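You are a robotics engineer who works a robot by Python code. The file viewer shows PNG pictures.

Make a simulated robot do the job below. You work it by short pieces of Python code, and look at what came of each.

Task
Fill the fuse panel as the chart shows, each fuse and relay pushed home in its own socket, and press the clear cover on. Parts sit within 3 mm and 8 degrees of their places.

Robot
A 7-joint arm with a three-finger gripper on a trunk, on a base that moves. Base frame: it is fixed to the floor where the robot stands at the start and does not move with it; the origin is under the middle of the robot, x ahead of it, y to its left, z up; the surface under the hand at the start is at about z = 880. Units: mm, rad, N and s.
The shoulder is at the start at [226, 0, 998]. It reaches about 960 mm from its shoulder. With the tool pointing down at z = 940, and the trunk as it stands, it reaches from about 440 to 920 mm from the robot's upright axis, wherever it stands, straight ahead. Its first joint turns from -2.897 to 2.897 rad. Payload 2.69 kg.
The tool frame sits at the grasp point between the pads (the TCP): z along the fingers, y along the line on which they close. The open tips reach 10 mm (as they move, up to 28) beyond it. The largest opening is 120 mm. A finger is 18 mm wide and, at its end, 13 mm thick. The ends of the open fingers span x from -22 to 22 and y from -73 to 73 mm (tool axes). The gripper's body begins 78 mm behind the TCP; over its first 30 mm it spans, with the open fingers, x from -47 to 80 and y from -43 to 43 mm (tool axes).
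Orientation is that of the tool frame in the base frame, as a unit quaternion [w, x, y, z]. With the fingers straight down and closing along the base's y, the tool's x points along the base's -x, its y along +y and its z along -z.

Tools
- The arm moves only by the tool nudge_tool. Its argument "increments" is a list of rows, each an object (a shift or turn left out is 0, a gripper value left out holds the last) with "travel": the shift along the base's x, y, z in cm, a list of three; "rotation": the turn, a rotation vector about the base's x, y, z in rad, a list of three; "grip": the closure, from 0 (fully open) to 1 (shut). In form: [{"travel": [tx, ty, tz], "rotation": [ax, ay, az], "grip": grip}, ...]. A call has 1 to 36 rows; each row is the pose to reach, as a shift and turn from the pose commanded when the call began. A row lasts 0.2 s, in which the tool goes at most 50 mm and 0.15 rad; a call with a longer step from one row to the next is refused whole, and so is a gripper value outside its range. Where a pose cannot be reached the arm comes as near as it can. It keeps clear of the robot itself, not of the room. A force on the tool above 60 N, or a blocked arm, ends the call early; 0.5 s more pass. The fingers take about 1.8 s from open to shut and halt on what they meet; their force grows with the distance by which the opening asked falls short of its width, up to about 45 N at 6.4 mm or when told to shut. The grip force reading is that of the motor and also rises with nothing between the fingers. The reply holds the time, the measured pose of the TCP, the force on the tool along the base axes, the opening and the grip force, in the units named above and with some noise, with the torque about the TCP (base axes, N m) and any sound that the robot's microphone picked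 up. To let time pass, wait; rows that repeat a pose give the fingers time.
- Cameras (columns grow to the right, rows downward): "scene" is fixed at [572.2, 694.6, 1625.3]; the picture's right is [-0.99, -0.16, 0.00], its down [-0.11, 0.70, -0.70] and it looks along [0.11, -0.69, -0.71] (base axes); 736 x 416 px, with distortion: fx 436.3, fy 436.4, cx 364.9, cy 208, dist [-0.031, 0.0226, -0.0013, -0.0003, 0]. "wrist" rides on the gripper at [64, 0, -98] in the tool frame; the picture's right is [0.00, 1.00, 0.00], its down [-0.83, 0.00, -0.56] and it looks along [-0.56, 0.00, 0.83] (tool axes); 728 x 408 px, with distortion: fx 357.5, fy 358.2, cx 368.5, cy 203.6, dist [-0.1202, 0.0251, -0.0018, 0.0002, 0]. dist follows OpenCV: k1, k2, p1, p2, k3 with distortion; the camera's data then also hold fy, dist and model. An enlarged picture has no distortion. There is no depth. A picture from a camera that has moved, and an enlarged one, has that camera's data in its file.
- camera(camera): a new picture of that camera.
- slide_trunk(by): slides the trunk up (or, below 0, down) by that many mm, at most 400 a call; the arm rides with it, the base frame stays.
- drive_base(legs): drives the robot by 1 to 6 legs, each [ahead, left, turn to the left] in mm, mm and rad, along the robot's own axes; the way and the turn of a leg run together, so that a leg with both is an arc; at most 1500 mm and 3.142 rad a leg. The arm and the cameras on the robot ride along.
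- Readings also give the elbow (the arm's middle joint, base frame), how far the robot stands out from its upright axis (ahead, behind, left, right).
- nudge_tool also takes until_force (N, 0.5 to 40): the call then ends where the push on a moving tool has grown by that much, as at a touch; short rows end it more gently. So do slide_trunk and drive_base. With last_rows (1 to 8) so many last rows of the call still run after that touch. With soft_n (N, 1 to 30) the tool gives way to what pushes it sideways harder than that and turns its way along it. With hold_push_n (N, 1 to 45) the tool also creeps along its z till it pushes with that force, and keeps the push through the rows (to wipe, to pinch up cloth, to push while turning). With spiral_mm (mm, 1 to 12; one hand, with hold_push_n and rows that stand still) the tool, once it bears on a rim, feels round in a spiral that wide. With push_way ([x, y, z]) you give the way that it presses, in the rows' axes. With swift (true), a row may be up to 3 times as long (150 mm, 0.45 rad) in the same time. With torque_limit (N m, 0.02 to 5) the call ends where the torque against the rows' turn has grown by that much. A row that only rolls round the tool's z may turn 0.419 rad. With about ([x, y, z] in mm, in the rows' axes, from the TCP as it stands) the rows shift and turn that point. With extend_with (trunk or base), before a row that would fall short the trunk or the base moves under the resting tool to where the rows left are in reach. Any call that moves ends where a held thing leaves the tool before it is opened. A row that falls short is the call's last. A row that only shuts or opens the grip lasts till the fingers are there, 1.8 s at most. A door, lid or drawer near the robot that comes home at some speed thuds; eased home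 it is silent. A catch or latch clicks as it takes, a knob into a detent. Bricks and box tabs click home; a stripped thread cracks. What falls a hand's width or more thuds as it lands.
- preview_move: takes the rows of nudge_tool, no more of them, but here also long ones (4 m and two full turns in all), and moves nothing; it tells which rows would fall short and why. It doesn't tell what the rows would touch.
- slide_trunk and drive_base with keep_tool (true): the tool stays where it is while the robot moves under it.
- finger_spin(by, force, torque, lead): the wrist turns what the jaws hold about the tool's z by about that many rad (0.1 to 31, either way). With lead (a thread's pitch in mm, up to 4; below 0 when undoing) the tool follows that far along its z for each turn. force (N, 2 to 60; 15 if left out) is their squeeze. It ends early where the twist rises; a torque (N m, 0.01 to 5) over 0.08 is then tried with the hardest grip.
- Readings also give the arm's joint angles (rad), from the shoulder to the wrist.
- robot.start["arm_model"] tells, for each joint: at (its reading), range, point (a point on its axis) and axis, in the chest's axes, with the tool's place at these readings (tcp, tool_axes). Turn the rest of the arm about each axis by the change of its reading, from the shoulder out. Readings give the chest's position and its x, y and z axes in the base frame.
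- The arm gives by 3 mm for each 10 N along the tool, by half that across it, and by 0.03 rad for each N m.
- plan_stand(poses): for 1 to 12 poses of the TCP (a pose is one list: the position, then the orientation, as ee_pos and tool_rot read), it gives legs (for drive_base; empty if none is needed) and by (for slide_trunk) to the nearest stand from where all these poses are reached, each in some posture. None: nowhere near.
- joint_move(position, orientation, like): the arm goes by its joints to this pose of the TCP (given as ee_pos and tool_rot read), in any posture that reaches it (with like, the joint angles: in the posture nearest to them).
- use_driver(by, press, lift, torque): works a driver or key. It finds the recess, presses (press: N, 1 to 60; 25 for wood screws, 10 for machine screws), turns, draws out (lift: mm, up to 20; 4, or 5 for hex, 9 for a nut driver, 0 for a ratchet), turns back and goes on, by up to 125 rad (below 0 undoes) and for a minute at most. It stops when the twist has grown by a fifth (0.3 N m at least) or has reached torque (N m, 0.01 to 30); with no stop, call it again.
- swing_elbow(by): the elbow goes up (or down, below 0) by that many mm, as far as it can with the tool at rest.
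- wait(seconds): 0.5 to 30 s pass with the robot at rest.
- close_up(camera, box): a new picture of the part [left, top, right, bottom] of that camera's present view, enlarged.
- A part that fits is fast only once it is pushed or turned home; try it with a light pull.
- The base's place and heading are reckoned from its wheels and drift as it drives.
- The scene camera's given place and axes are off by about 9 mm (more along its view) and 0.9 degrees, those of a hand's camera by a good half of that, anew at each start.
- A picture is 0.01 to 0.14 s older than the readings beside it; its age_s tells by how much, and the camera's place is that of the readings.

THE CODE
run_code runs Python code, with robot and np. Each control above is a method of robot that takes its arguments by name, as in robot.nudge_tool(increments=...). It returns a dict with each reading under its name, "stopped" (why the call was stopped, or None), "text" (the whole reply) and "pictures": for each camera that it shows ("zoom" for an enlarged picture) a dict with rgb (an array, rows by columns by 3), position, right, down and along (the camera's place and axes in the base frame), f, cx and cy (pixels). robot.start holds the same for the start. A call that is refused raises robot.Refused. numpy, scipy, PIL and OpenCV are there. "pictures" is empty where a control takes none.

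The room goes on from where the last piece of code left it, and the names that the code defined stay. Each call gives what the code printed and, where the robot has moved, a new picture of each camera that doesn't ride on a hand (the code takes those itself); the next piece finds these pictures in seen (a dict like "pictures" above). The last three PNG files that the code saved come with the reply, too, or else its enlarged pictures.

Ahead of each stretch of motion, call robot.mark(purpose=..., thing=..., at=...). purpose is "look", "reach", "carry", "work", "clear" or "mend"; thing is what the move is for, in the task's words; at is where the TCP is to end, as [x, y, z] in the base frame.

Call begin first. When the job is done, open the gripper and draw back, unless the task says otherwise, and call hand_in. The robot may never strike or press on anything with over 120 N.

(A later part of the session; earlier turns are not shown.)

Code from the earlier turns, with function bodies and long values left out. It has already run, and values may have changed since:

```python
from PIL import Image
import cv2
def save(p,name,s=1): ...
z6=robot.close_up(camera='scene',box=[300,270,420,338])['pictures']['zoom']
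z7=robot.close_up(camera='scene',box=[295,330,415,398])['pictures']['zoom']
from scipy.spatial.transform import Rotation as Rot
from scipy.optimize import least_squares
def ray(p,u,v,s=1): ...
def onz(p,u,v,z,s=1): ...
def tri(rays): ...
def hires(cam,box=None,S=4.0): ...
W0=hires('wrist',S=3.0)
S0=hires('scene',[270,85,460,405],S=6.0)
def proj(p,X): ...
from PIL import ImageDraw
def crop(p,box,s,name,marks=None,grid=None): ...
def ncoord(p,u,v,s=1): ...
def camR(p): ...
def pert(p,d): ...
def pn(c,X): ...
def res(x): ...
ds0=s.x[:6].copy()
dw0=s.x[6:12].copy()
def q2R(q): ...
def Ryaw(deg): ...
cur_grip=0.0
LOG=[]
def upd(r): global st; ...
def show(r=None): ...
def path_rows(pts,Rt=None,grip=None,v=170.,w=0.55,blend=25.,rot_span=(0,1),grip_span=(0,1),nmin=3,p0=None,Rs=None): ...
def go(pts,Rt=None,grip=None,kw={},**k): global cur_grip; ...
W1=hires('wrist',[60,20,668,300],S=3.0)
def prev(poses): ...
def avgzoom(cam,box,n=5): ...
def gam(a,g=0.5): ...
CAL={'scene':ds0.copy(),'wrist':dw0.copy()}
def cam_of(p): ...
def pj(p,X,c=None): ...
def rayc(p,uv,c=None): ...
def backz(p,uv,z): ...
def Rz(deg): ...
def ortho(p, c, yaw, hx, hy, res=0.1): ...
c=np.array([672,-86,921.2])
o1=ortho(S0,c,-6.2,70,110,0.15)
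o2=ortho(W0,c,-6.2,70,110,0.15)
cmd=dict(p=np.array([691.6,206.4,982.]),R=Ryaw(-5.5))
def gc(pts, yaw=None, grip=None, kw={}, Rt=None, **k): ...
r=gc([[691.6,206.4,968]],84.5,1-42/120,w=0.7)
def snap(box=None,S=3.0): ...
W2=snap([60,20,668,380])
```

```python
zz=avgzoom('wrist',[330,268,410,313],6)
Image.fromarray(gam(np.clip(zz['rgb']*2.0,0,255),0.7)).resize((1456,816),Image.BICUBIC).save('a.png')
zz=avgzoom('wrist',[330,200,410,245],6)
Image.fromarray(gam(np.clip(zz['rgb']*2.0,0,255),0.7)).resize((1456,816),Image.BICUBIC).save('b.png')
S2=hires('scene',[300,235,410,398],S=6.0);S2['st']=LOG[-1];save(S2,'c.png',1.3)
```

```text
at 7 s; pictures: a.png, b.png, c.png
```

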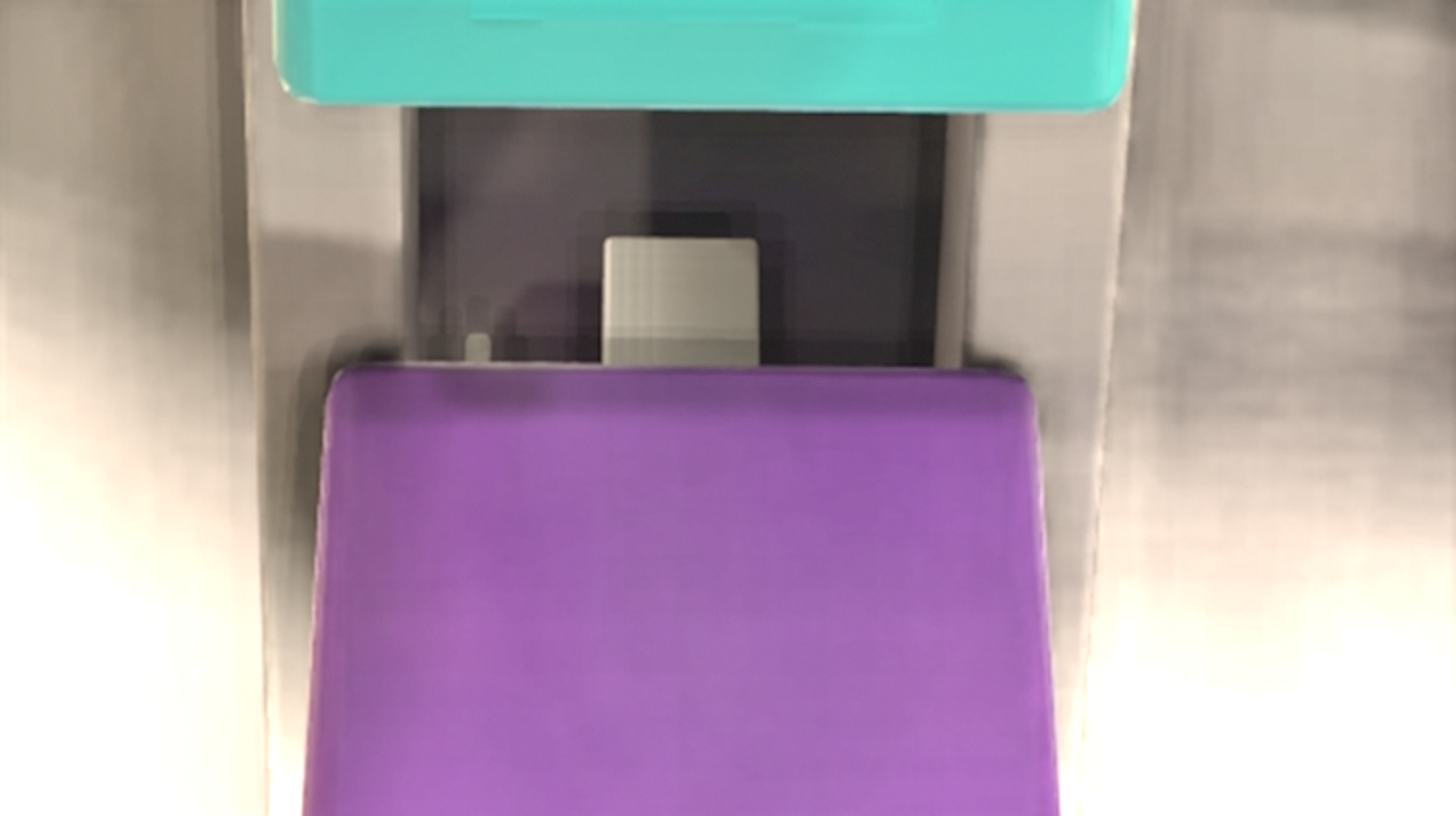

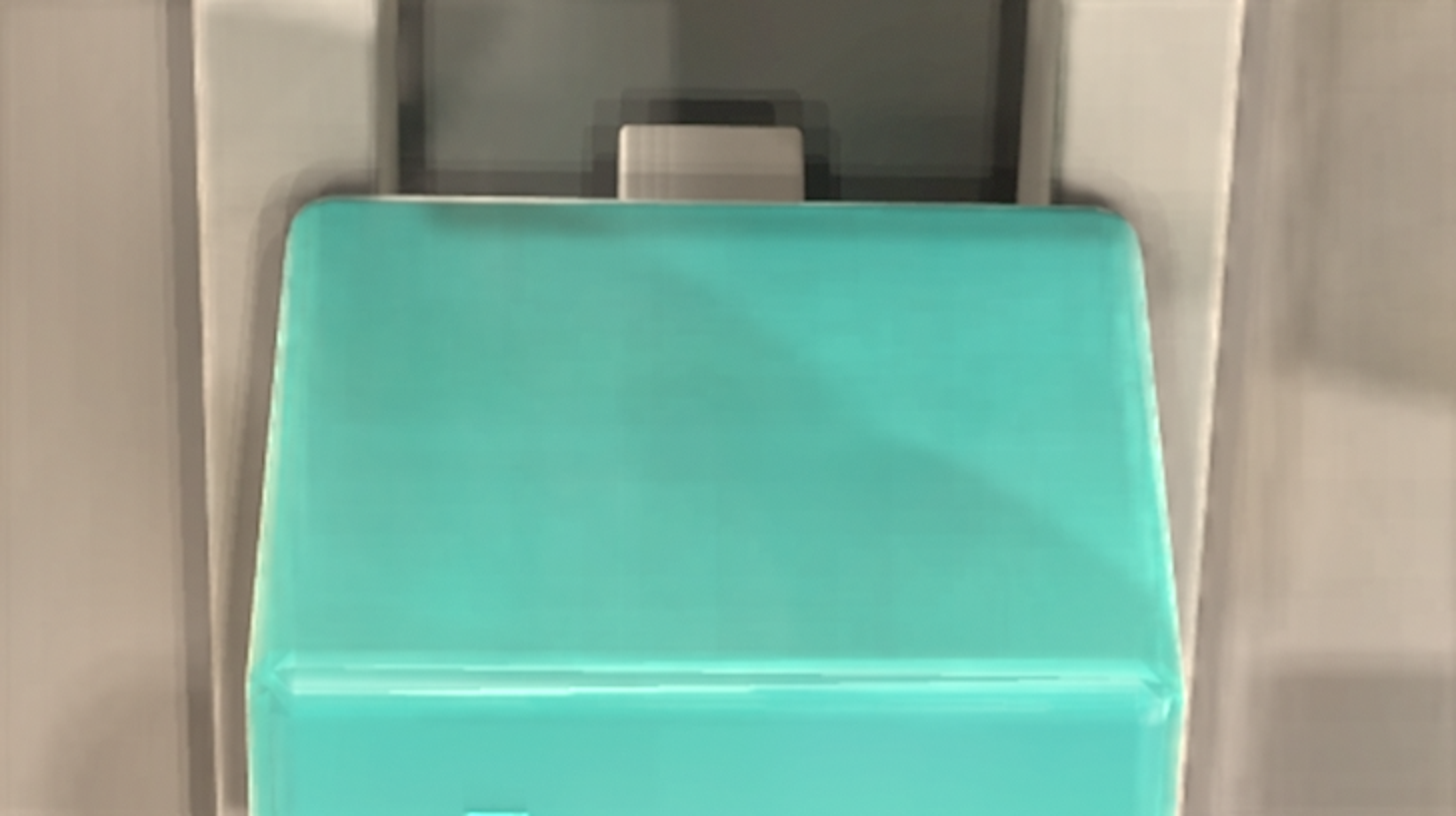

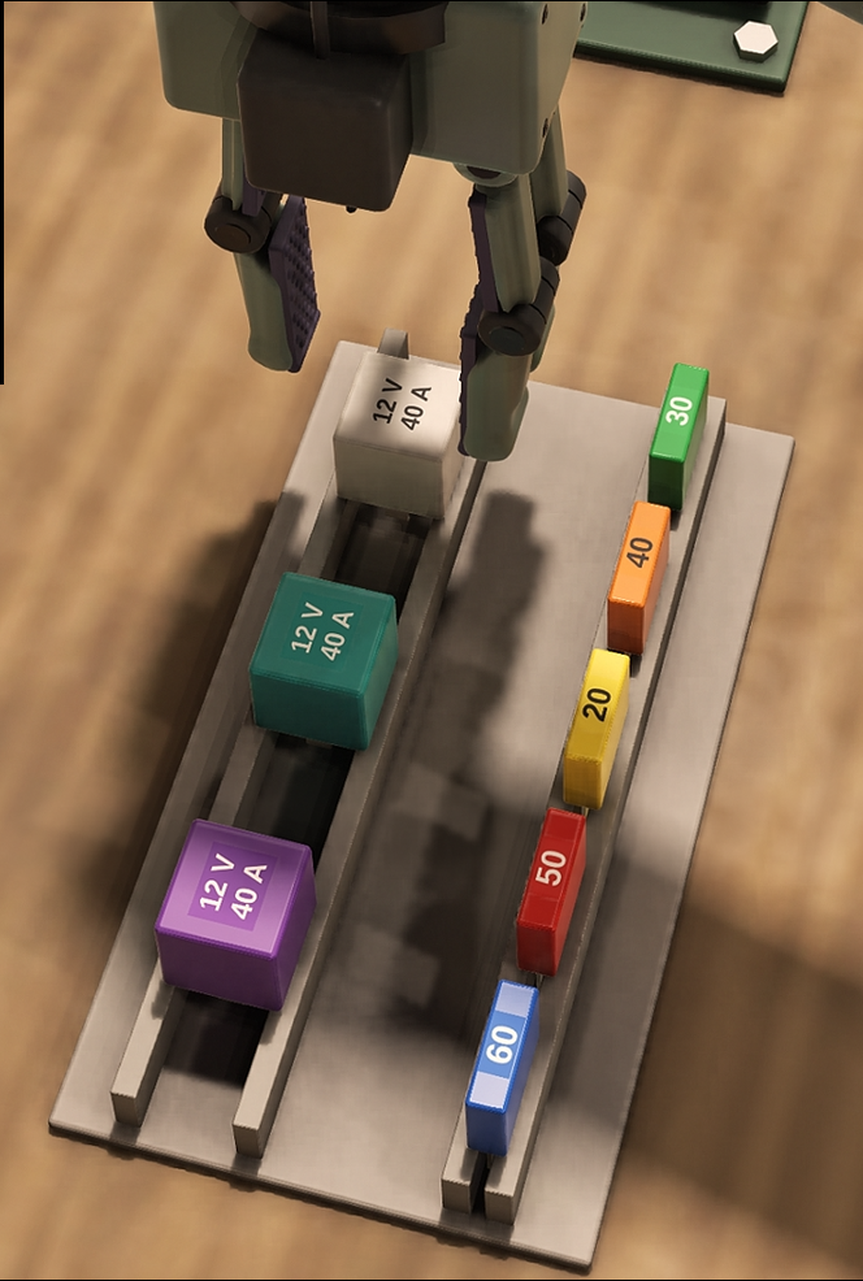

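```python
from scipy.ndimage import map_coordinates,gaussian_filter1d
# ---- panel model (panel frame: origin on the top face's middle line)
SL={}
for n,y in (('START',62),('HORN',0),('PUMP',-62)):
    SL[n+'_f']=(30+8.45,y,'y',7.5);SL[n+'_n']=(30-8.45,y,'y',7.5);SL[n+'_r']=(30,y-8.45,'x',7.5);SL[n+'_l']=(30,y+7.05,'y',7.5)
for n,y in (('FAN',76),('GLOW',38),('ABS',0),('WIPER',-38),('HEATER',-76)):
    SL[n+'_f']=(-27.4+8.15,y,'x',9.3);SL[n+'_n']=(-27.4-8.15,y,'x',9.3)
PAN=np.array([672-3*np.cos(.108),-86,921.2,-6.2]);PAN[:3]=np.array([672,-86,921.2])+Rz(-6.2)@[-3.1,-0.6,0]
def pan2w(xy,P=None,z=0):
    P=PAN if P is None else P
    return Rz(P[3])@np.array([xy[0],xy[1],z])+P[:3]
def slot_tmpl(ax,L,res):
    hx,hy=(L/2+1.6,2.6) if ax=='x' else (2.6,L/2+1.6)
    a=np.arange(-round(hx/res),round(hx/res)+1)*res;b=np.arange(-round(hy/res),round(hy/res)+1)*res
    A,B=np.meshgrid(a,b,indexing='ij');u,v=(A,B) if ax=='x' else (B,A)
    T=np.zeros_like(A);T[(abs(u)<L/2+.65)&(abs(v)<1.7)]=0.7;T[(abs(u)<L/2)&(abs(v)<1.0)]=-1.3
    return cv2.GaussianBlur(T.astype(np.float32),(0,0),0.2/res),a[-1],b[-1]
def find_slots(V,rad=2.5,thr=0.8,res=0.08):
    out={};H,W=V['rgb'].shape[:2]
    for n,(x,y,ax,L) in SL.items():
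        c=pan2w((x,y));cc=cam_of(V)
        if ((c-cc[0])@cc[1])[2]<20: continue
        uv=pj(V,c)[0]
        if not(10<uv[0]<W-10 and 10<uv[1]<H-10): continue
        T,hx,hy=slot_tmpl(ax,L,res);m=round(rad/res)
        o=ortho(V,c,PAN[3],hx+m*res,hy+m*res,res).astype(np.float32).mean(2)
        cm=cv2.matchTemplate(o,T,cv2.TM_CCOEFF_NORMED);i,j=np.unravel_index(cm.argmax(),cm.shape)
        if cm[i,j]<thr or not(0<i<cm.shape[0]-1 and 0<j<cm.shape[1]-1): continue
        di=0.5*(cm[i-1,j]-cm[i+1,j])/(cm[i-1,j]-2*cm[i,j]+cm[i+1,j]);dj=0.5*(cm[i,j-1]-cm[i,j+1])/(cm[i,j-1]-2*cm[i,j]+cm[i,j+1])
        out[n]=(pj(V,pan2w((x-(i+di-m)*res,y-(j+dj-m)*res)))[0],float(cm[i,j]))
    return out
for V in (S0,W0):
    V['slots']=find_slots(V,thr=0.6)
    for n,(uv,q) in V['slots'].items():
        print(n,round(q,2),(Rz(-PAN[3])@(backz(V,uv,PAN[2])[0]-PAN[:3]))[:2]-SL[n][:2])
# ---- rounded box silhouettes
EDG=[(ax,s1,s2) for ax in range(3) for s1 in(-1,1) for s2 in(-1,1)]
def box_edge(c,R,dim,r,e):
    ax,s1,s2=e;o=[k for k in range(3) if k!=ax];h=np.array(dim)/2-r
    m=np.zeros(3);m[o[0]]=s1*h[o[0]];m[o[1]]=s2*h[o[1]]
    return c+R@m,R[:,ax],h[ax],R[:,o[0]]*s1,R[:,o[1]]*s2
def find_edges(V,c,R,dim,r,rad=1.2,n=14,ming=6,cam=None):
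    cam=cam or cam_of(V);out=[];H,W=V['rgb'].shape[:2]
    if '_f' not in V: V['_f']=cv2.GaussianBlur(V['rgb'].astype(np.float32),(0,0),1.0)
    for e in EDG:
        m,d,hl,n1,n2=box_edge(c,R,dim,r,e);v=cam[0]-m
        if (v@n1>r)==(v@n2>r): continue
        nn=np.cross(d,v);nn/=np.linalg.norm(nn)
        if nn@(n1+n2)<0: nn=-nn
        for t in np.linspace(-1,1,max(4,int(n*hl/13)))*(hl-0.8):
            ss=np.linspace(-rad,rad,int(rad*40)+1)
            uv=pj(V,m+d*t+np.outer(r+ss,nn),cam)
            if uv.min()<2 or uv[:,0].max()>W-3 or uv[:,1].max()>H-3: continue
            pr=np.stack([map_coordinates(V['_f'][...,k],uv[:,::-1].T,order=1) for k in range(3)],1)
            g=np.linalg.norm(np.gradient(gaussian_filter1d(pr,1.0,axis=0,mode='nearest'),axis=0),axis=1)/np.linalg.norm(uv[1]-uv[0])
            i=g.argmax()
            if i<2 or i>len(g)-3 or g[i]<ming: continue
            lo=i;hi=i
            while lo>0 and g[lo-1]>0.7*g[i]: lo-=1
            while hi<len(g)-1 and g[hi+1]>0.7*g[i]: hi+=1
            w=g[lo:hi+1]-0.69*g[i];out.append((e,(uv[lo:hi+1]*w[:,None]).sum(0)/w.sum()))
    return out
def edge_res(V,cam,c,R,dim,r,obs):
    if not obs: return np.zeros(0)
    o,D=rayc(V,np.array([u for e,u in obs]),cam);res=np.zeros(len(obs));es=np.array([EDG.index(e) for e,u in obs])
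    for k in set(es):
        m,d,hl,n1,n2=box_edge(c,R,dim,r,EDG[k]);I=es==k
        N=np.cross(d,D[I]);N/=np.linalg.norm(N,axis=1,keepdims=True);N*=np.sign(N@(n1+n2))[:,None]
        res[I]=N@(o-m)-r
    return res
# first guesses from the scene picture
def z2S0(z,u,v): return ncoord(z,u,v,2)*S0['f']+[S0['cx'],S0['cy']]
G={'white':(z6,628,207),'teal':(z6,505,560),'purple':(z7,430,223),'green':(z6,1059,214),'orange':(z6,998,436),'yellow':(z6,932,672),'red':(z7,921,193),'blue':(z7,845,466)}
PART={}
for n,(z,u,v) in G.items():
    rel=n in('white','teal','purple');PART[n]=np.r_[backz(S0,z2S0(z,u,v),918.7 if rel else 914.8)[0][:2],-5.3];print(n,PART[n])
DIM={'relay':[28,28,26,1.2],'fuse':[9,29.2,22,1.0]};ZB=892.8
kind=lambda n:'relay' if n in('white','teal','purple') else 'fuse'
def part_pose(n,P=None,zb=None,D=None):
    P=PART[n] if P is None else P;D=DIM[kind(n)] if D is None else D;zb=ZB if zb is None else zb
    return np.array([P[0],P[1],zb+D[2]/2]),Rz(P[2]),D[:3],D[3]
def outline(V,c,R,dim,r,cam=None):
    cam=cam or cam_of(V);L=[]
    for e in EDG:
        m,d,hl,n1,n2=box_edge(c,R,dim,r,e);v=cam[0]-m
        if (v@n1>r)==(v@n2>r): continue
        nn=np.cross(d,v);nn/=np.linalg.norm(nn)
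        if nn@(n1+n2)<0: nn=-nn
        L.append(pj(V,np.array([m-d*hl+nn*r,m+d*hl+nn*r]),cam))
    return L
def draw(V,lines,pts=(),box=None,s=1,name=None):
    H,W=V['rgb'].shape[:2];box=box or [0,0,W,H];l,t=int(box[0]),int(box[1])
    im=crop(V,box,s,None);d=ImageDraw.Draw(im)
    for L in lines: d.line([((u+.5-l)*s,(v+.5-t)*s) for u,v in L],fill=(0,255,255))
    for u,v in pts:
        x,y=(u+.5-l)*s,(v+.5-t)*s;d.ellipse([x-1.5,y-1.5,x+1.5,y+1.5],fill=(255,0,0))
    if name: im.save(name)
    return im
for V,nm in((W1,'a.png'),(W2,'b.png'),(S0,'c.png')):
    draw(V,sum([outline(V,*part_pose(n)) for n in PART],[]),name=nm,box=[800,50,2035,1100] if V is not S0 else [200,1130,820,1900],s=1.1 if V is not S0 else 1.6)
```

```text
START_f 0.96 [ 0.14 -0.3 ]
START_n 0.96 [ 0.03 -0.25]
START_r 0.97 [ 0.07 -0.26]
START_l 0.99 [ 0.09 -0.3 ]
HORN_f 0.96 [ 0.04 -0.1 ]
HORN_n 0.96 [-0.06 -0.05]
HORN_r 0.96 [-0.02 -0.06]
HORN_l 0.99 [-0.   -0.12]
PUMP_f 0.97 [-0.02  0.03]
PUMP_n 0.96 [-0.11  0.07]
PUMP_r 0.95 [-0.08  0.08]
PUMP_l 0.98 [-0.06 -0.  ]
FAN_f 0.98 [ 0.27 -0.11]
FAN_n 0.98 [-0.06 -0.06]
GLOW_f 0.98 [ 0.26 -0.06]
GLOW_n 0.98 [-0.07 -0.04]
ABS_f 0.98 [0.22 0.08]
ABS_n 0.97 [-0.08  0.1 ]
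WIPER_f 0.95 [0.17 0.19]
WIPER_n 0.93 [-0.11  0.26]
HEATER_f 0.83 [0.17 0.29]
HEATER_n 0.74 [-0.09  0.37]
START_f 0.98 [-0.08 -0.24]
START_n 0.99 [-0.15 -0.19]
START_r 0.99 [-0.12 -0.2 ]
START_l 0.98 [-0.12 -0.26]
PUMP_f 0.98 [ 0.05 -0.19]
PUMP_n 0.99 [ 0.  -0.1]
PUMP_r 0.99 [ 0.02 -0.13]
PUMP_l 0.98 [ 0.   -0.18]
ABS_n 0.99 [0.05 0.14]
WIPER_f 0.99 [0.32 0.14]
WIPER_n 0.99 [0.09 0.22]
white [691.69 206.87  -5.3 ]
teal [698.82 272.58  -5.3 ]
purple [706.05 338.61  -5.3 ]
green [623.79 195.72  -5.3 ]
orange [628.22 237.93  -5.3 ]
yellow [632.78 279.77  -5.3 ]
red [637.37 321.8   -5.3 ]
blue [641.9  363.79  -5.3 ]
at 7 s; pictures: a.png, b.png, c.png
```

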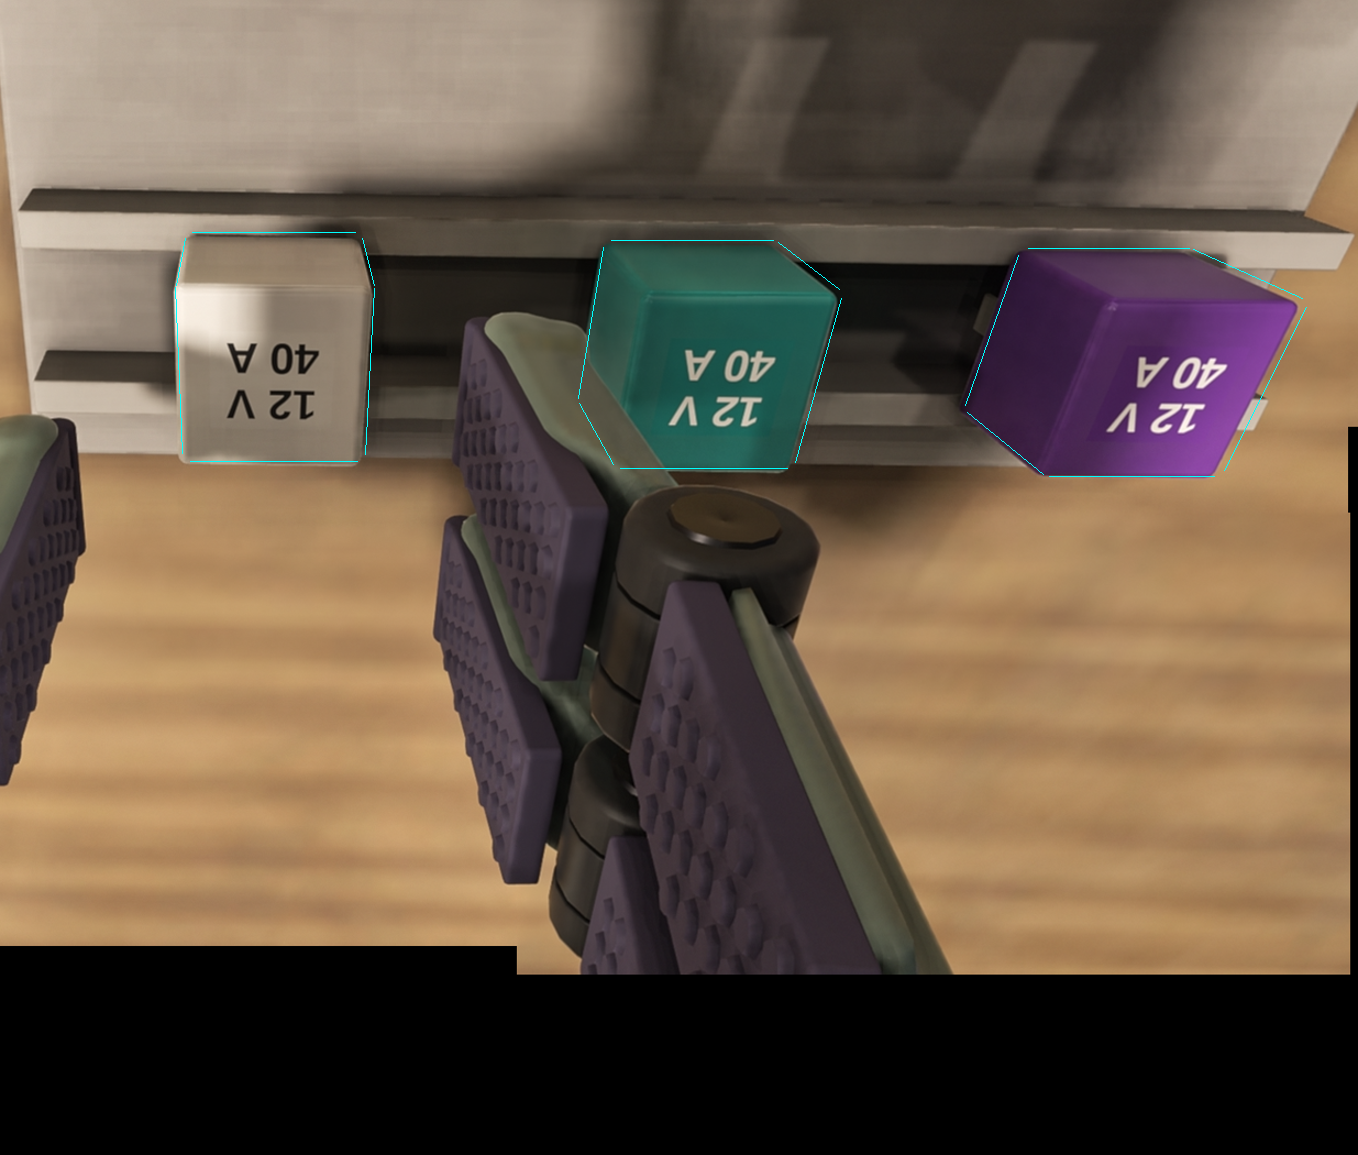

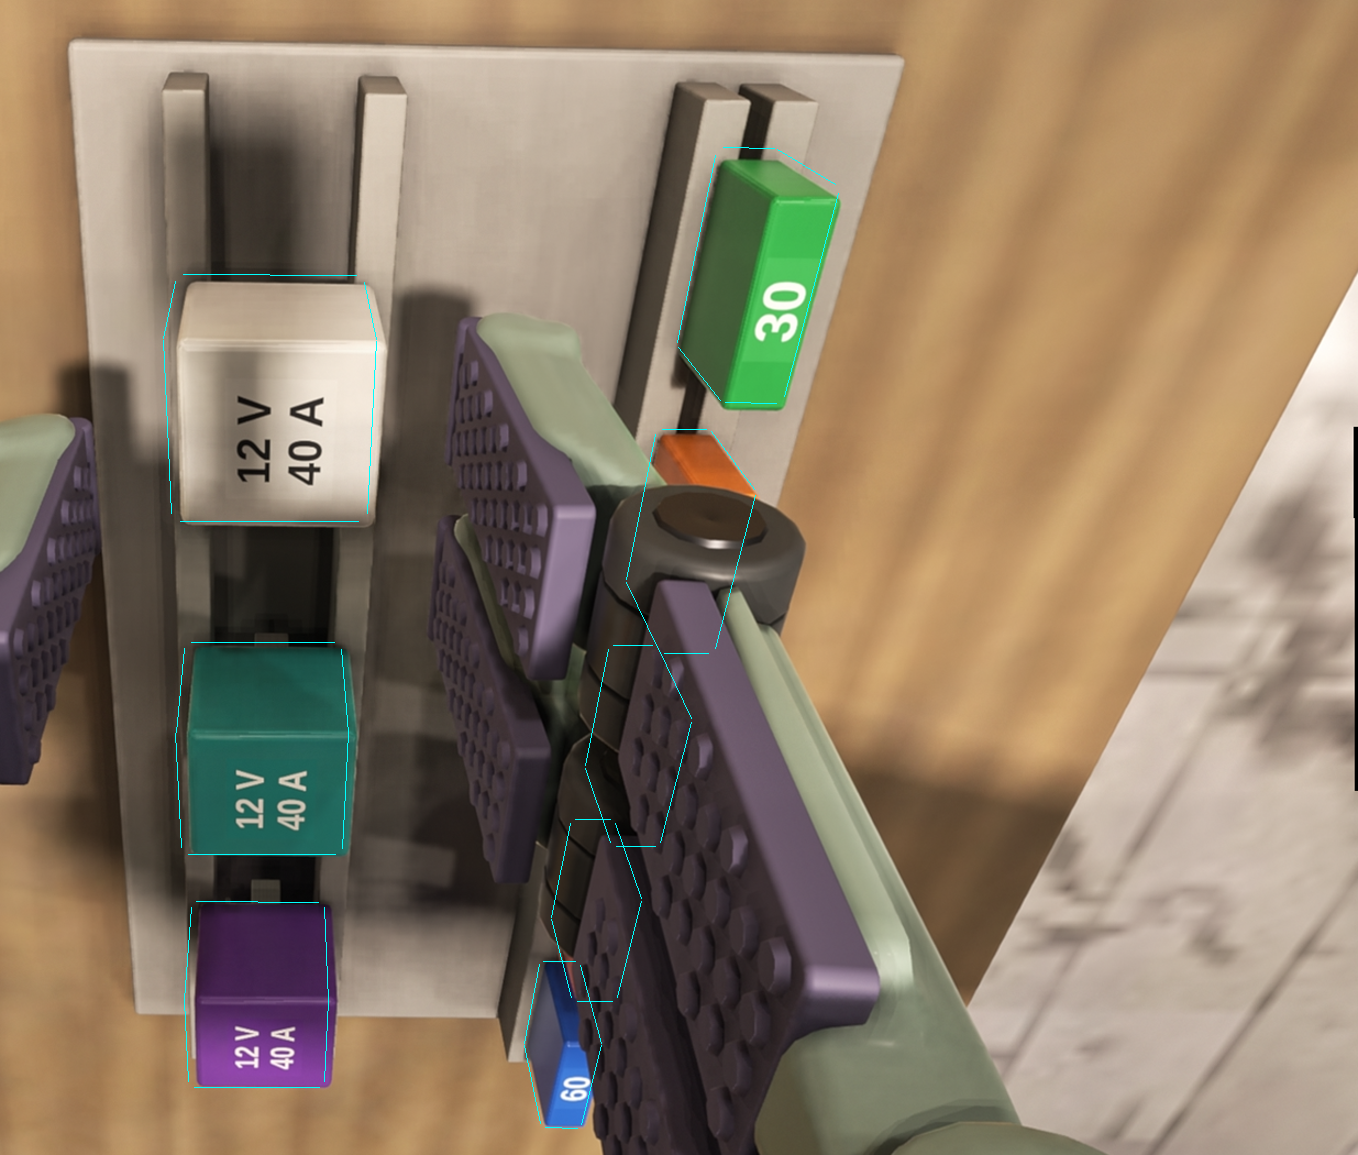

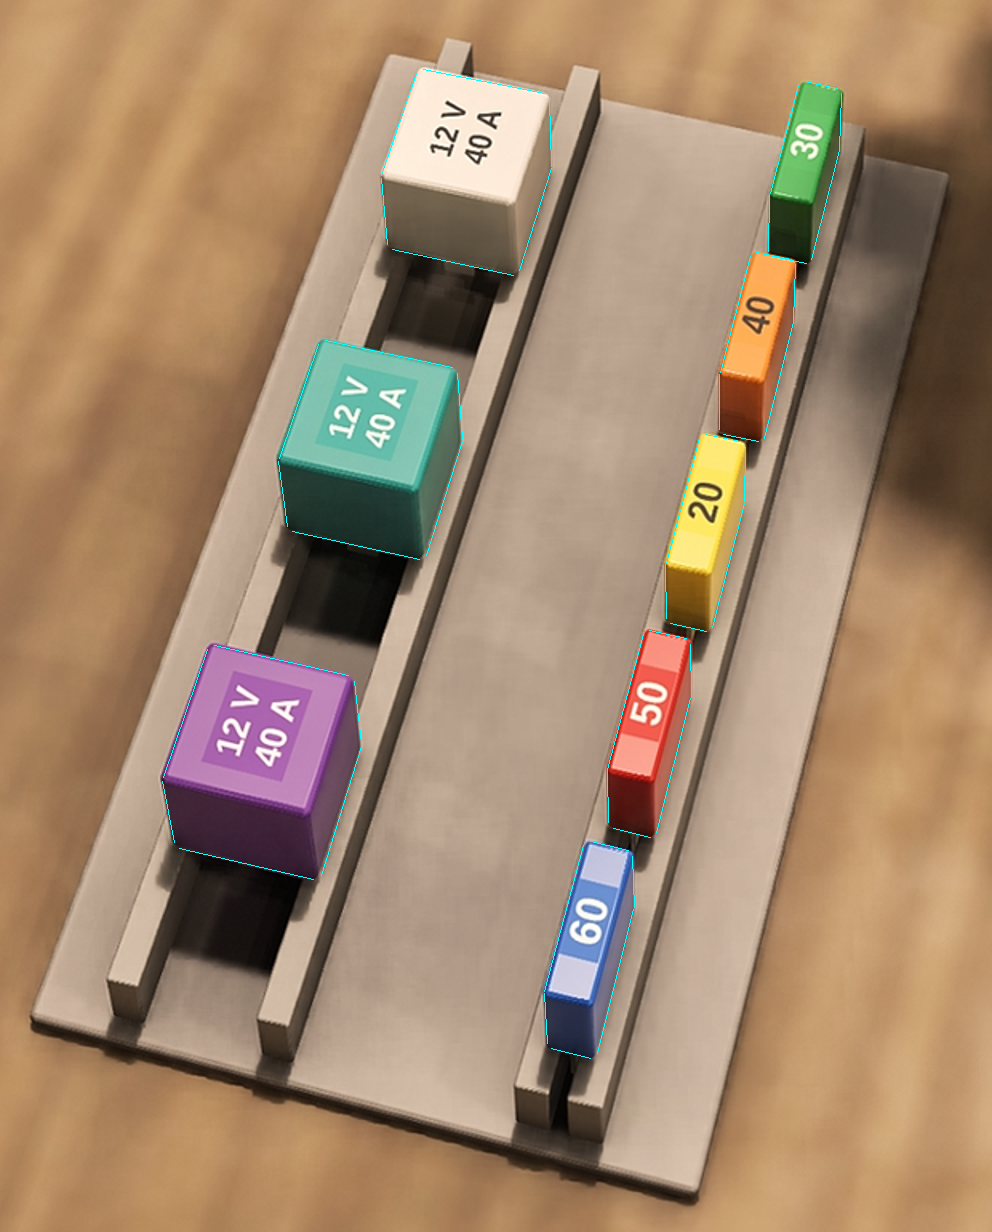

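```python
LAY=np.array([8.45,7.05,8.3,-27.3])
def mkSL(L):
    S={}
    for n,y in (('START',62),('HORN',0),('PUMP',-62)):
        S[n+'_f']=(30+L[0],y,'y',7.5);S[n+'_n']=(30-L[0],y,'y',7.5);S[n+'_r']=(30,y-L[0],'x',7.5);S[n+'_l']=(30,y+L[1],'y',7.5)
    for n,y in (('FAN',76),('GLOW',38),('ABS',0),('WIPER',-38),('HEATER',-76)):
        S[n+'_f']=(L[3]+L[2],y,'x',9.3);S[n+'_n']=(L[3]-L[2],y,'x',9.3)
    return S
SL=mkSL(LAY)
S0['see']=list(PART);W0['see']=['white','green'];W1['see']=['white','teal','purple'];W2['see']=['white','teal','purple','green','blue']
for V in (W1,W2): V['slots']={}
S0['slots']={k:v for k,v in S0['slots'].items() if v[1]>0.9}
VIEWS=[S0,W0,W1,W2]
def BA(views,rad=1.2,redetect=True,verbose=True):
    global PAN,ZB,LAY,SL
    names=list(PART);wv=[V for V in views if V['cam']=='wrist']
    if redetect:
        for V in views:
            if not V.get('frozen'): V['edges']={n:find_edges(V,*part_pose(n),rad=rad) for n in V['see']}
    def unpack(x):
        return x[:6],x[6:12],x[12:16],x[16:20],x[20],{'relay':np.r_[x[21],x[21],x[22],x[23]],'fuse':x[24:28]},x[28:28+3*len(names)].reshape(-1,3),x[28+3*len(names):].reshape(-1,6)
    def res(x,parts=False):
        ds,dw,P,L,zb,D,PP,DV=unpack(x);S=mkSL(L)
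        r=[ds[:3]/[6,6,10],ds[3:]/0.012,dw[:3]/3,dw[3:]/0.006,(DV[:,:3]/0.7).ravel(),(DV[:,3:]/0.0015).ravel(),[(D['relay'][3]-1.2)/0.3,(D['fuse'][3]-1)/0.3]]
        r=[np.concatenate(r)*0.3];k=0;info=[]
        for V in views:
            if V['cam']=='wrist': cam=pert(V,dw+DV[k]);k+=1
            else: cam=pert(V,ds)
            if V['slots']:
                X=np.array([[S[n][0],S[n][1],0] for n in V['slots']])@Rz(P[3]).T+P[:3]
                e=(pj(V,X,cam)-np.array([u for u,q in V['slots'].values()]))/V['f']*np.linalg.norm(X-cam[0],axis=1)[:,None]
                r.append(e.ravel()/0.06);info.append(('slots',np.sqrt((e**2).mean())))
            for n,obs in V['edges'].items():
                e=edge_res(V,cam,*part_pose(n,PP[names.index(n)],zb,D[kind(n)]),obs)
                r.append(e/(0.15 if V['cam']=='wrist' else 0.3));info.append((n,len(e),np.median(abs(e)) if len(e) else 0))
            info.append('|')
        return info if parts else np.concatenate(r)
    x0=np.r_[CAL['scene'],CAL['wrist'],PAN,LAY,ZB,DIM['relay'][0],DIM['relay'][2],DIM['relay'][3],DIM['fuse'],np.ravel([PART[n] for n in names]),np.ravel([V.get('dv',np.zeros(6)) for V in wv])]
    xs=np.ones(len(x0));xs[3:6]=xs[9:12]=0.003;xs[28+3*len(names):]=np.tile([1,1,1,.003,.003,.003],len(wv))
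    s=least_squares(res,x0,x_scale=xs,loss='cauchy',f_scale=1.0,max_nfev=40)
    ds,dw,P,L,zb,D,PP,DV=unpack(s.x)
    CAL['scene'],CAL['wrist'],PAN,LAY,ZB=ds.copy(),dw.copy(),P.copy(),L.copy(),zb;SL=mkSL(LAY);DIM.update(D)
    for n,p in zip(names,PP):PART[n]=p.copy()
    for V,d in zip(wv,DV):V['dv']=d.copy()
    if verbose:
        print('scene',ds[:3],ds[3:]*57.3,'wrist',dw[:3],dw[3:]*57.3);print('panel',PAN,LAY,'zb',ZB,DIM)
        for n in names:print(n,PART[n])
        for d in DV:print('dv',d[:3],d[3:]*57.3)
        print([tuple(round(float(a),2) if not isinstance(a,str) else a for a in i) if i!='|' else i for i in res(s.x,True)])
BA(VIEWS,2.0,verbose=False);BA(VIEWS,1.0,verbose=False);BA(VIEWS,0.7)
for V,nm in((W1,'a.png'),(W2,'b.png')):
    draw(V,sum([outline(V,*part_pose(n)) for n in V['see']],[]),[u for o in V['edges'].values() for e,u in o],name=nm,box=[800,150,2035,800],s=1.2)
```

```text
scene [-5.81  3.38 13.28] [ 0.89 -0.33  0.61] wrist [-1.28 -2.24 -3.33] [ 0.36  0.45 -0.06]
panel [667.6  -86.32 920.09  -6.08] [  8.45   7.01   8.26 -27.02] zb 892.5107983832705 {'relay': array([27.97, 27.97, 26.18,  1.47]), 'fuse': array([ 8.79, 28.56, 22.23,  0.48])}
white [689.69 206.98  -6.23]
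teal [696.75 272.66  -6.21]
purple [703.77 338.46  -6.12]
green [622.13 196.06  -6.16]
orange [626.63 238.04  -5.93]
yellow [631.16 279.54  -5.92]
red [635.48 321.43  -5.89]
blue [639.86 363.51  -6.42]
dv [0.36 0.3  0.08] [ 0.09 -0.16 -0.16]
dv [-0.33 -0.81  0.35] [0.05 0.08 0.04]
dv [-0.09  0.32 -0.62] [-0.12  0.08  0.09]
[('slots', 0.02), ('white', 76.0, 0.08), ('teal', 76.0, 0.06), ('purple', 75.0, 0.07), ('green', 57.0, 0.06), ('orange', 58.0, 0.06), ('yellow', 58.0, 0.04), ('red', 58.0, 0.09), ('blue', 58.0, 0.14), '|', ('slots', 0.02), ('white', 76.0, 0.08), ('green', 57.0, 0.06), '|', ('white', 72.0, 0.03), ('teal', 56.0, 0.08), ('purple', 73.0, 0.03), '|', ('white', 76.0, 0.03), ('teal', 76.0, 0.1), ('purple', 75.0, 0.05), ('green', 58.0, 0.04), ('blue', 54.0, 0.15), '|']
at 7 s; pictures: a.png, b.png
```

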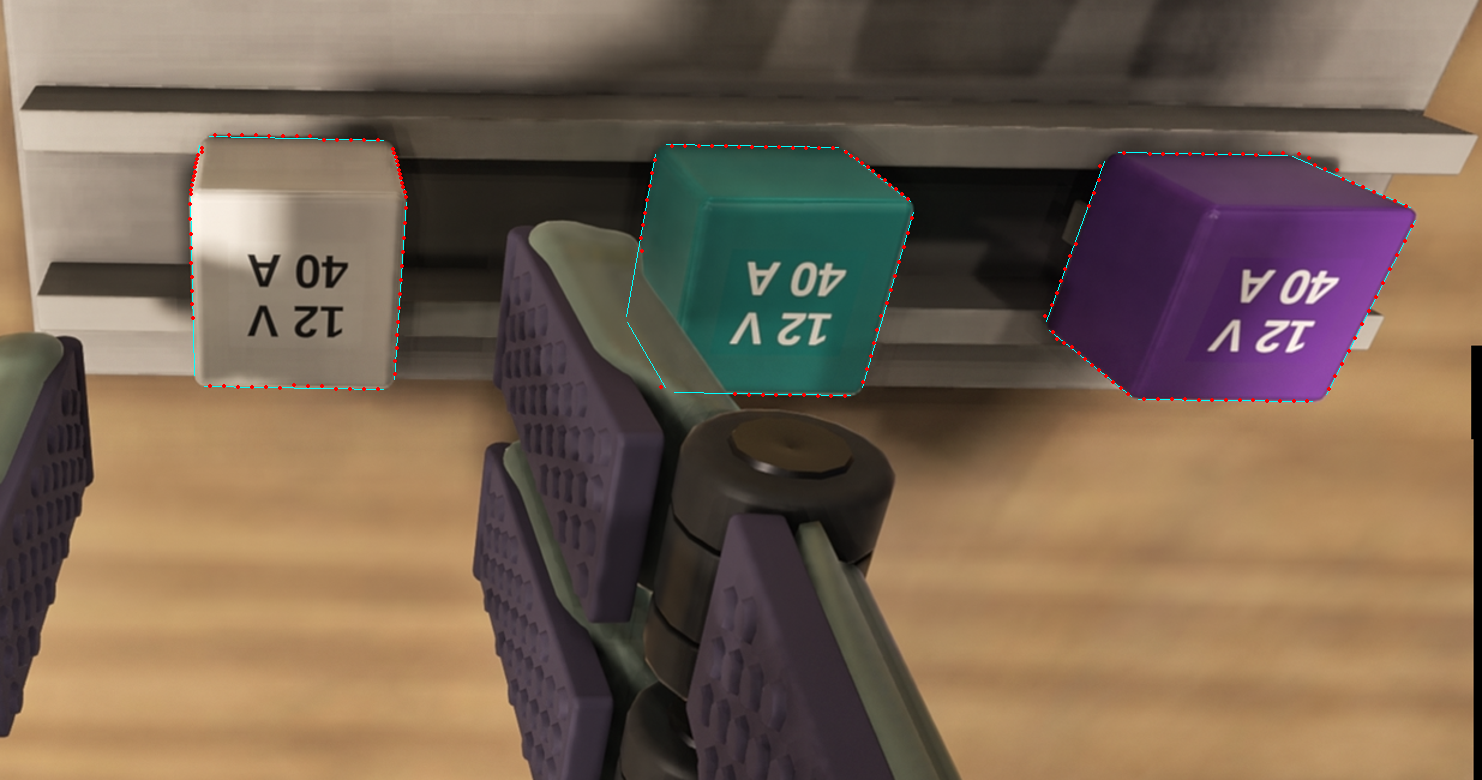

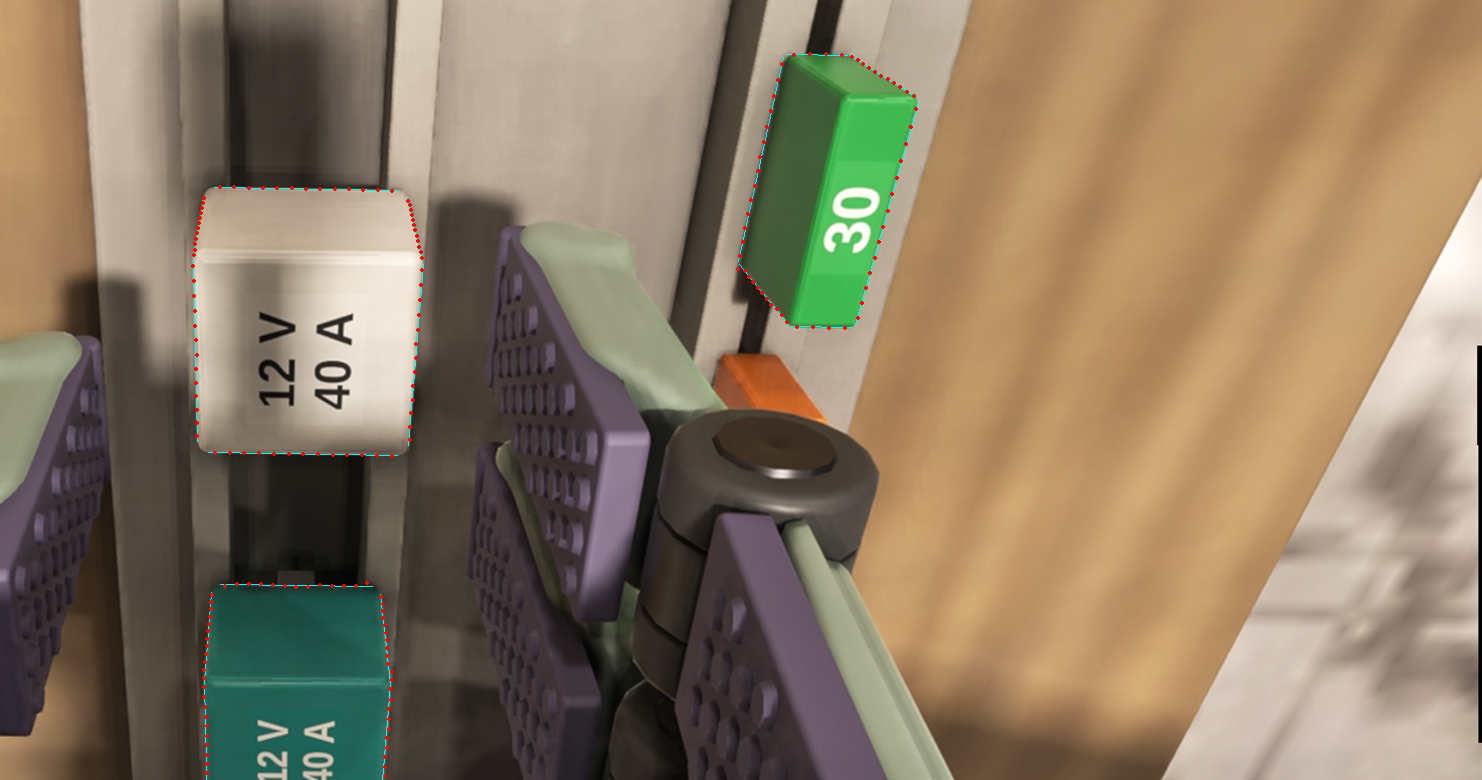

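```python
crop(W2,[740,300,1400,900],1.8,'a.png',grid=50)
crop(S2,[150,120,450,380],4,'b.png',grid=25)
for V in (W0,W1,W2):
    c,R=cam_of(V);Rt=V['cmd']['R'].as_matrix();Rr=q2R(V['st']['tool_rot']).as_matrix()
    print('cmd',Rt.T@(c-V['cmd']['p']),Rot.from_matrix(Rt.T@R).as_euler('XYZ',degrees=True),'read',Rr.T@(c-V['st']['ee_pos']),Rot.from_matrix(Rr.T@R).as_euler('XYZ',degrees=True))
```

```text
cmd [  67.83   -1.44 -100.01] [ -0.49 -33.53  89.34] read [  67.83   -1.44 -100.01] [ -0.49 -33.53  89.34]
cmd [ 67.08  -2.66 -99.47] [ -0.88 -33.34  89.4 ] read [  66.76   -2.73 -100.47] [ -0.76 -33.34  89.4 ]
cmd [ 69.03  -1.03 -99.61] [ -0.68 -33.74  89.48] read [  69.26   -2.99 -100.1 ] [ -0.73 -33.58  89.37]
at 7 s; pictures: a.png, b.png
```

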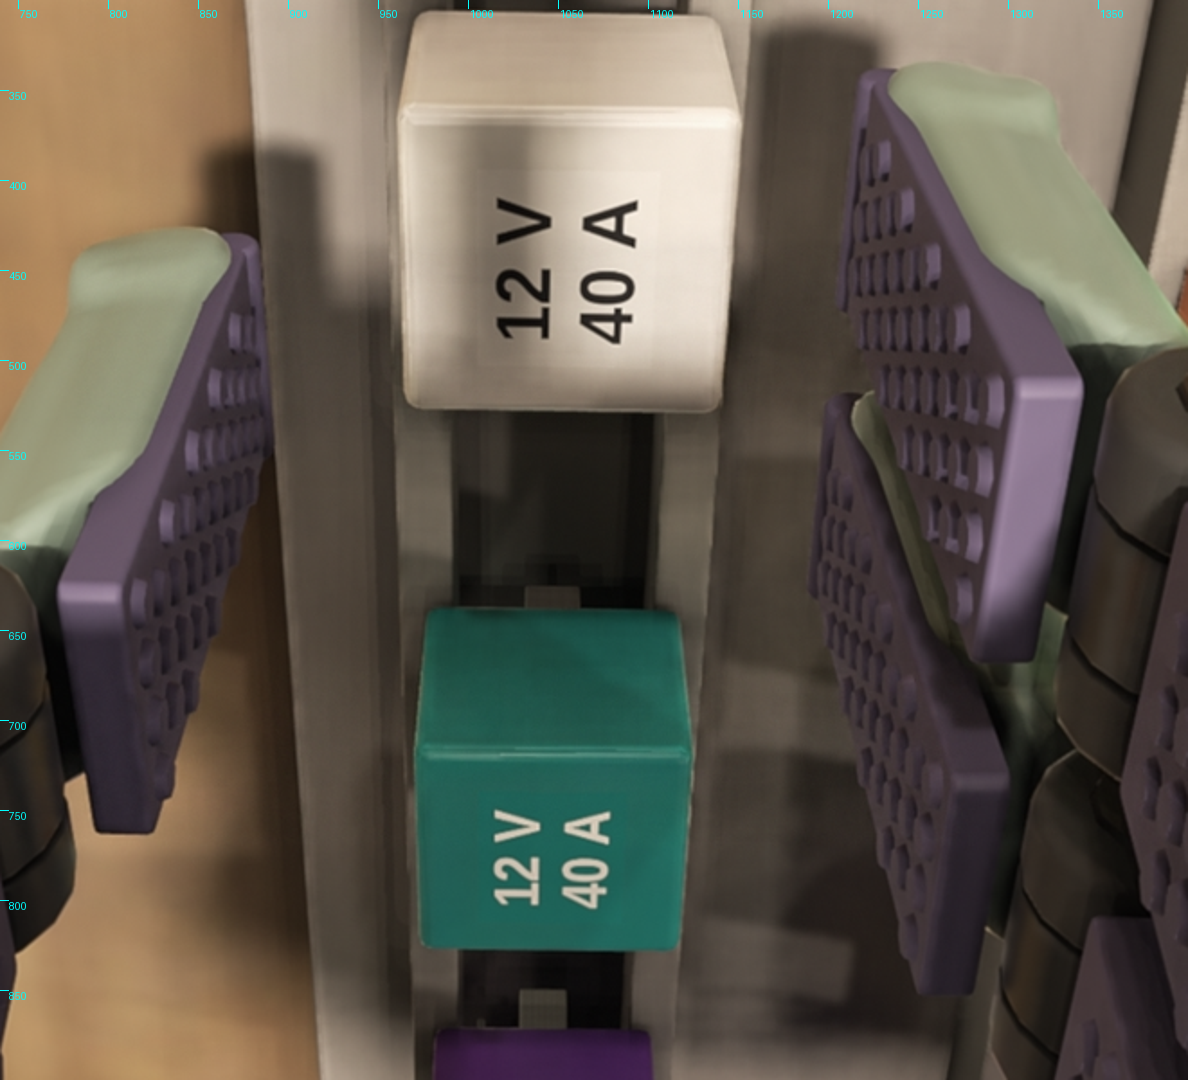

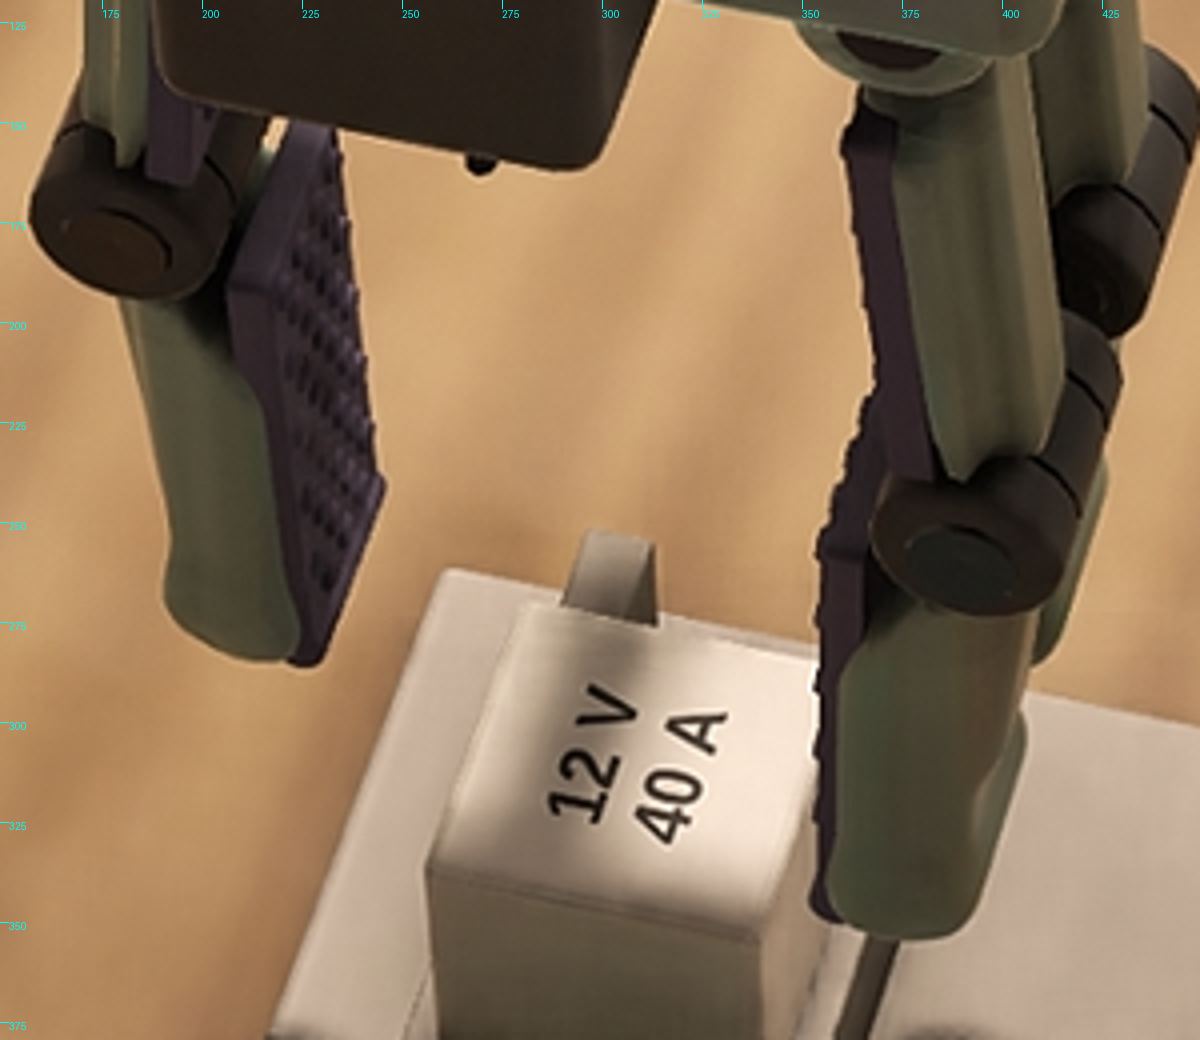

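```python
def R1(V,uv):
    o,d=rayc(V,np.array(uv,float));return o,d[0]
wa=lambda x,y:(740+x/1.8-.5,300+y/1.8-.5);sb=lambda x,y:(150+x/4-.5,120+y/4-.5)
Rt=W2['cmd']['R'].as_matrix();pc=W2['cmd']['p']
for n,a,b in[('single tip near',wa(257,236),sb(386,486)),('single tip far',wa(272,418),sb(322,664)),('single top far',wa(153,832),sb(272,290)),('double tip far',wa(808,592),sb(810,915)),('double top far',wa(918,993),sb(822,550))]:
    X,e=tri([R1(W2,a),R1(S2,b)]);print(n,X,Rt.T@(X-pc),np.round(e,2))
def ony(uv,y):
    o,d=R1(W2,uv);o=Rt.T@(o-pc);d=Rt.T@d;return o+d*(y-o[1])/d[1]
for y0 in(0,1):
  print(y0)
  for n,a,y in[('s tip n',wa(257,236),-21.5),('s tip f',wa(272,418),-21.5),('s top n',wa(122,588),-21.5),('s top f',wa(153,832),-21.5),('d1 tip n',wa(860,72),21.5),('d1 tip f',wa(837,305),21.5),('d2 tip n',wa(827,397),21.5),('d2 tip f',wa(808,592),21.5),('d1 top n',wa(1015,382),21.5),('d1 top f',wa(975,660),21.5),('d2 top n',wa(955,770),21.5),('d2 top f',wa(918,993),21.5)]:
    print(n,ony(a,y+y0))
print('relay',Rt.T@(part_pose('white')[0]+[0,0,13]-pc))
```

```text
single tip near [711.92 194.54 934.73] [  9.86 -21.36  33.27] [0.03 0.03]
single tip far [713.87 210.96 932.79] [ -6.67 -21.73  35.21] [0.04 0.04]
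single top far [715.22 211.55 981.24] [ -7.39 -23.02 -13.24] [0.29 0.29]
double tip far [671.58 230.19 935.07] [-21.76  22.21  32.93] [0.13 0.13]
double top far [669.92 229.42 981.18] [-20.83  23.79 -13.18] [0.28 0.28]
0
s tip n [  9.54 -21.5   33.98]
s tip f [ -5.96 -21.5   33.95]
s top n [ 14.35 -21.5  -19.6 ]
s top f [ -1.24 -21.5  -20.27]
d1 tip n [23.89 21.5  29.46]
d1 tip f [ 6.28 21.5  29.4 ]
d2 tip n [-1.62 21.5  29.77]
d2 tip f [-19.53  21.5   29.62]
d1 top n [ 26.47  21.5  -20.17]
d1 top f [ 10.98  21.5  -20.95]
d2 top n [  3.42  21.5  -20.54]
d2 top f [-13.51  21.5  -20.29]
1
s tip n [ 12.44 -20.5   27.45]
s tip f [ -2.3  -20.5   27.43]
s top n [ 17.02 -20.5  -23.51]
s top f [  2.2  -20.5  -24.14]
d1 tip n [21.89 22.5  35.19]
d1 tip f [ 3.5  22.5  35.12]
d2 tip n [-4.76 22.5  35.51]
d2 tip f [-23.46  22.5   35.35]
d1 top n [ 24.58  22.5  -16.64]
d1 top f [  8.4   22.5  -17.46]
d2 top n [  0.51  22.5  -17.03]
d2 top f [-17.18  22.5  -16.77]
relay [-0.4   1.96 49.4 ]
at 7 s; pictures: none, as the robot has not moved
```

```python
TIP=33.5
def setgrip(w,n=1):
    global cur_grip
    cur_grip=float(np.clip(1-w/120,0,1));r=upd(robot.nudge_tool(increments=[dict(grip=cur_grip)]*n));show(r);return r
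tg=pc+Rt@np.array([-1.4,1.6,49.4+18-TIP]);print(tg)
robot.mark(purpose='reach',thing='white START relay',at=tg.tolist())
gc([tg],83.8,1-37/120,v=70)
setgrip(19)
W3=snap([250,100,490,290],4.0);save(W3,'a.png',1.3)
z=robot.close_up(camera='scene',box=[300,250,420,318])['pictures']['zoom'];save(z,'b.png',2)
```

```text
[690.14 207.95 934.1 ]
t 7.7 pos [689.2, 208.4, 933.6] yaw/tilt [83.84 -0.16  0.01] F [-0.3, -0.5, -0.8] T [0.0, -0.01, 0.01] w 37.6 ff 0.1 stopped None
t 8.7 pos [689.3, 208.3, 933.4] yaw/tilt [83.84 -0.16  0.01] F [-0.5, 0.1, -0.2] T [0.01, 0.0, 0.0] w 28.0 ff 38.2 stopped None
at 9 s; pictures: scene, a.png, b.png
```

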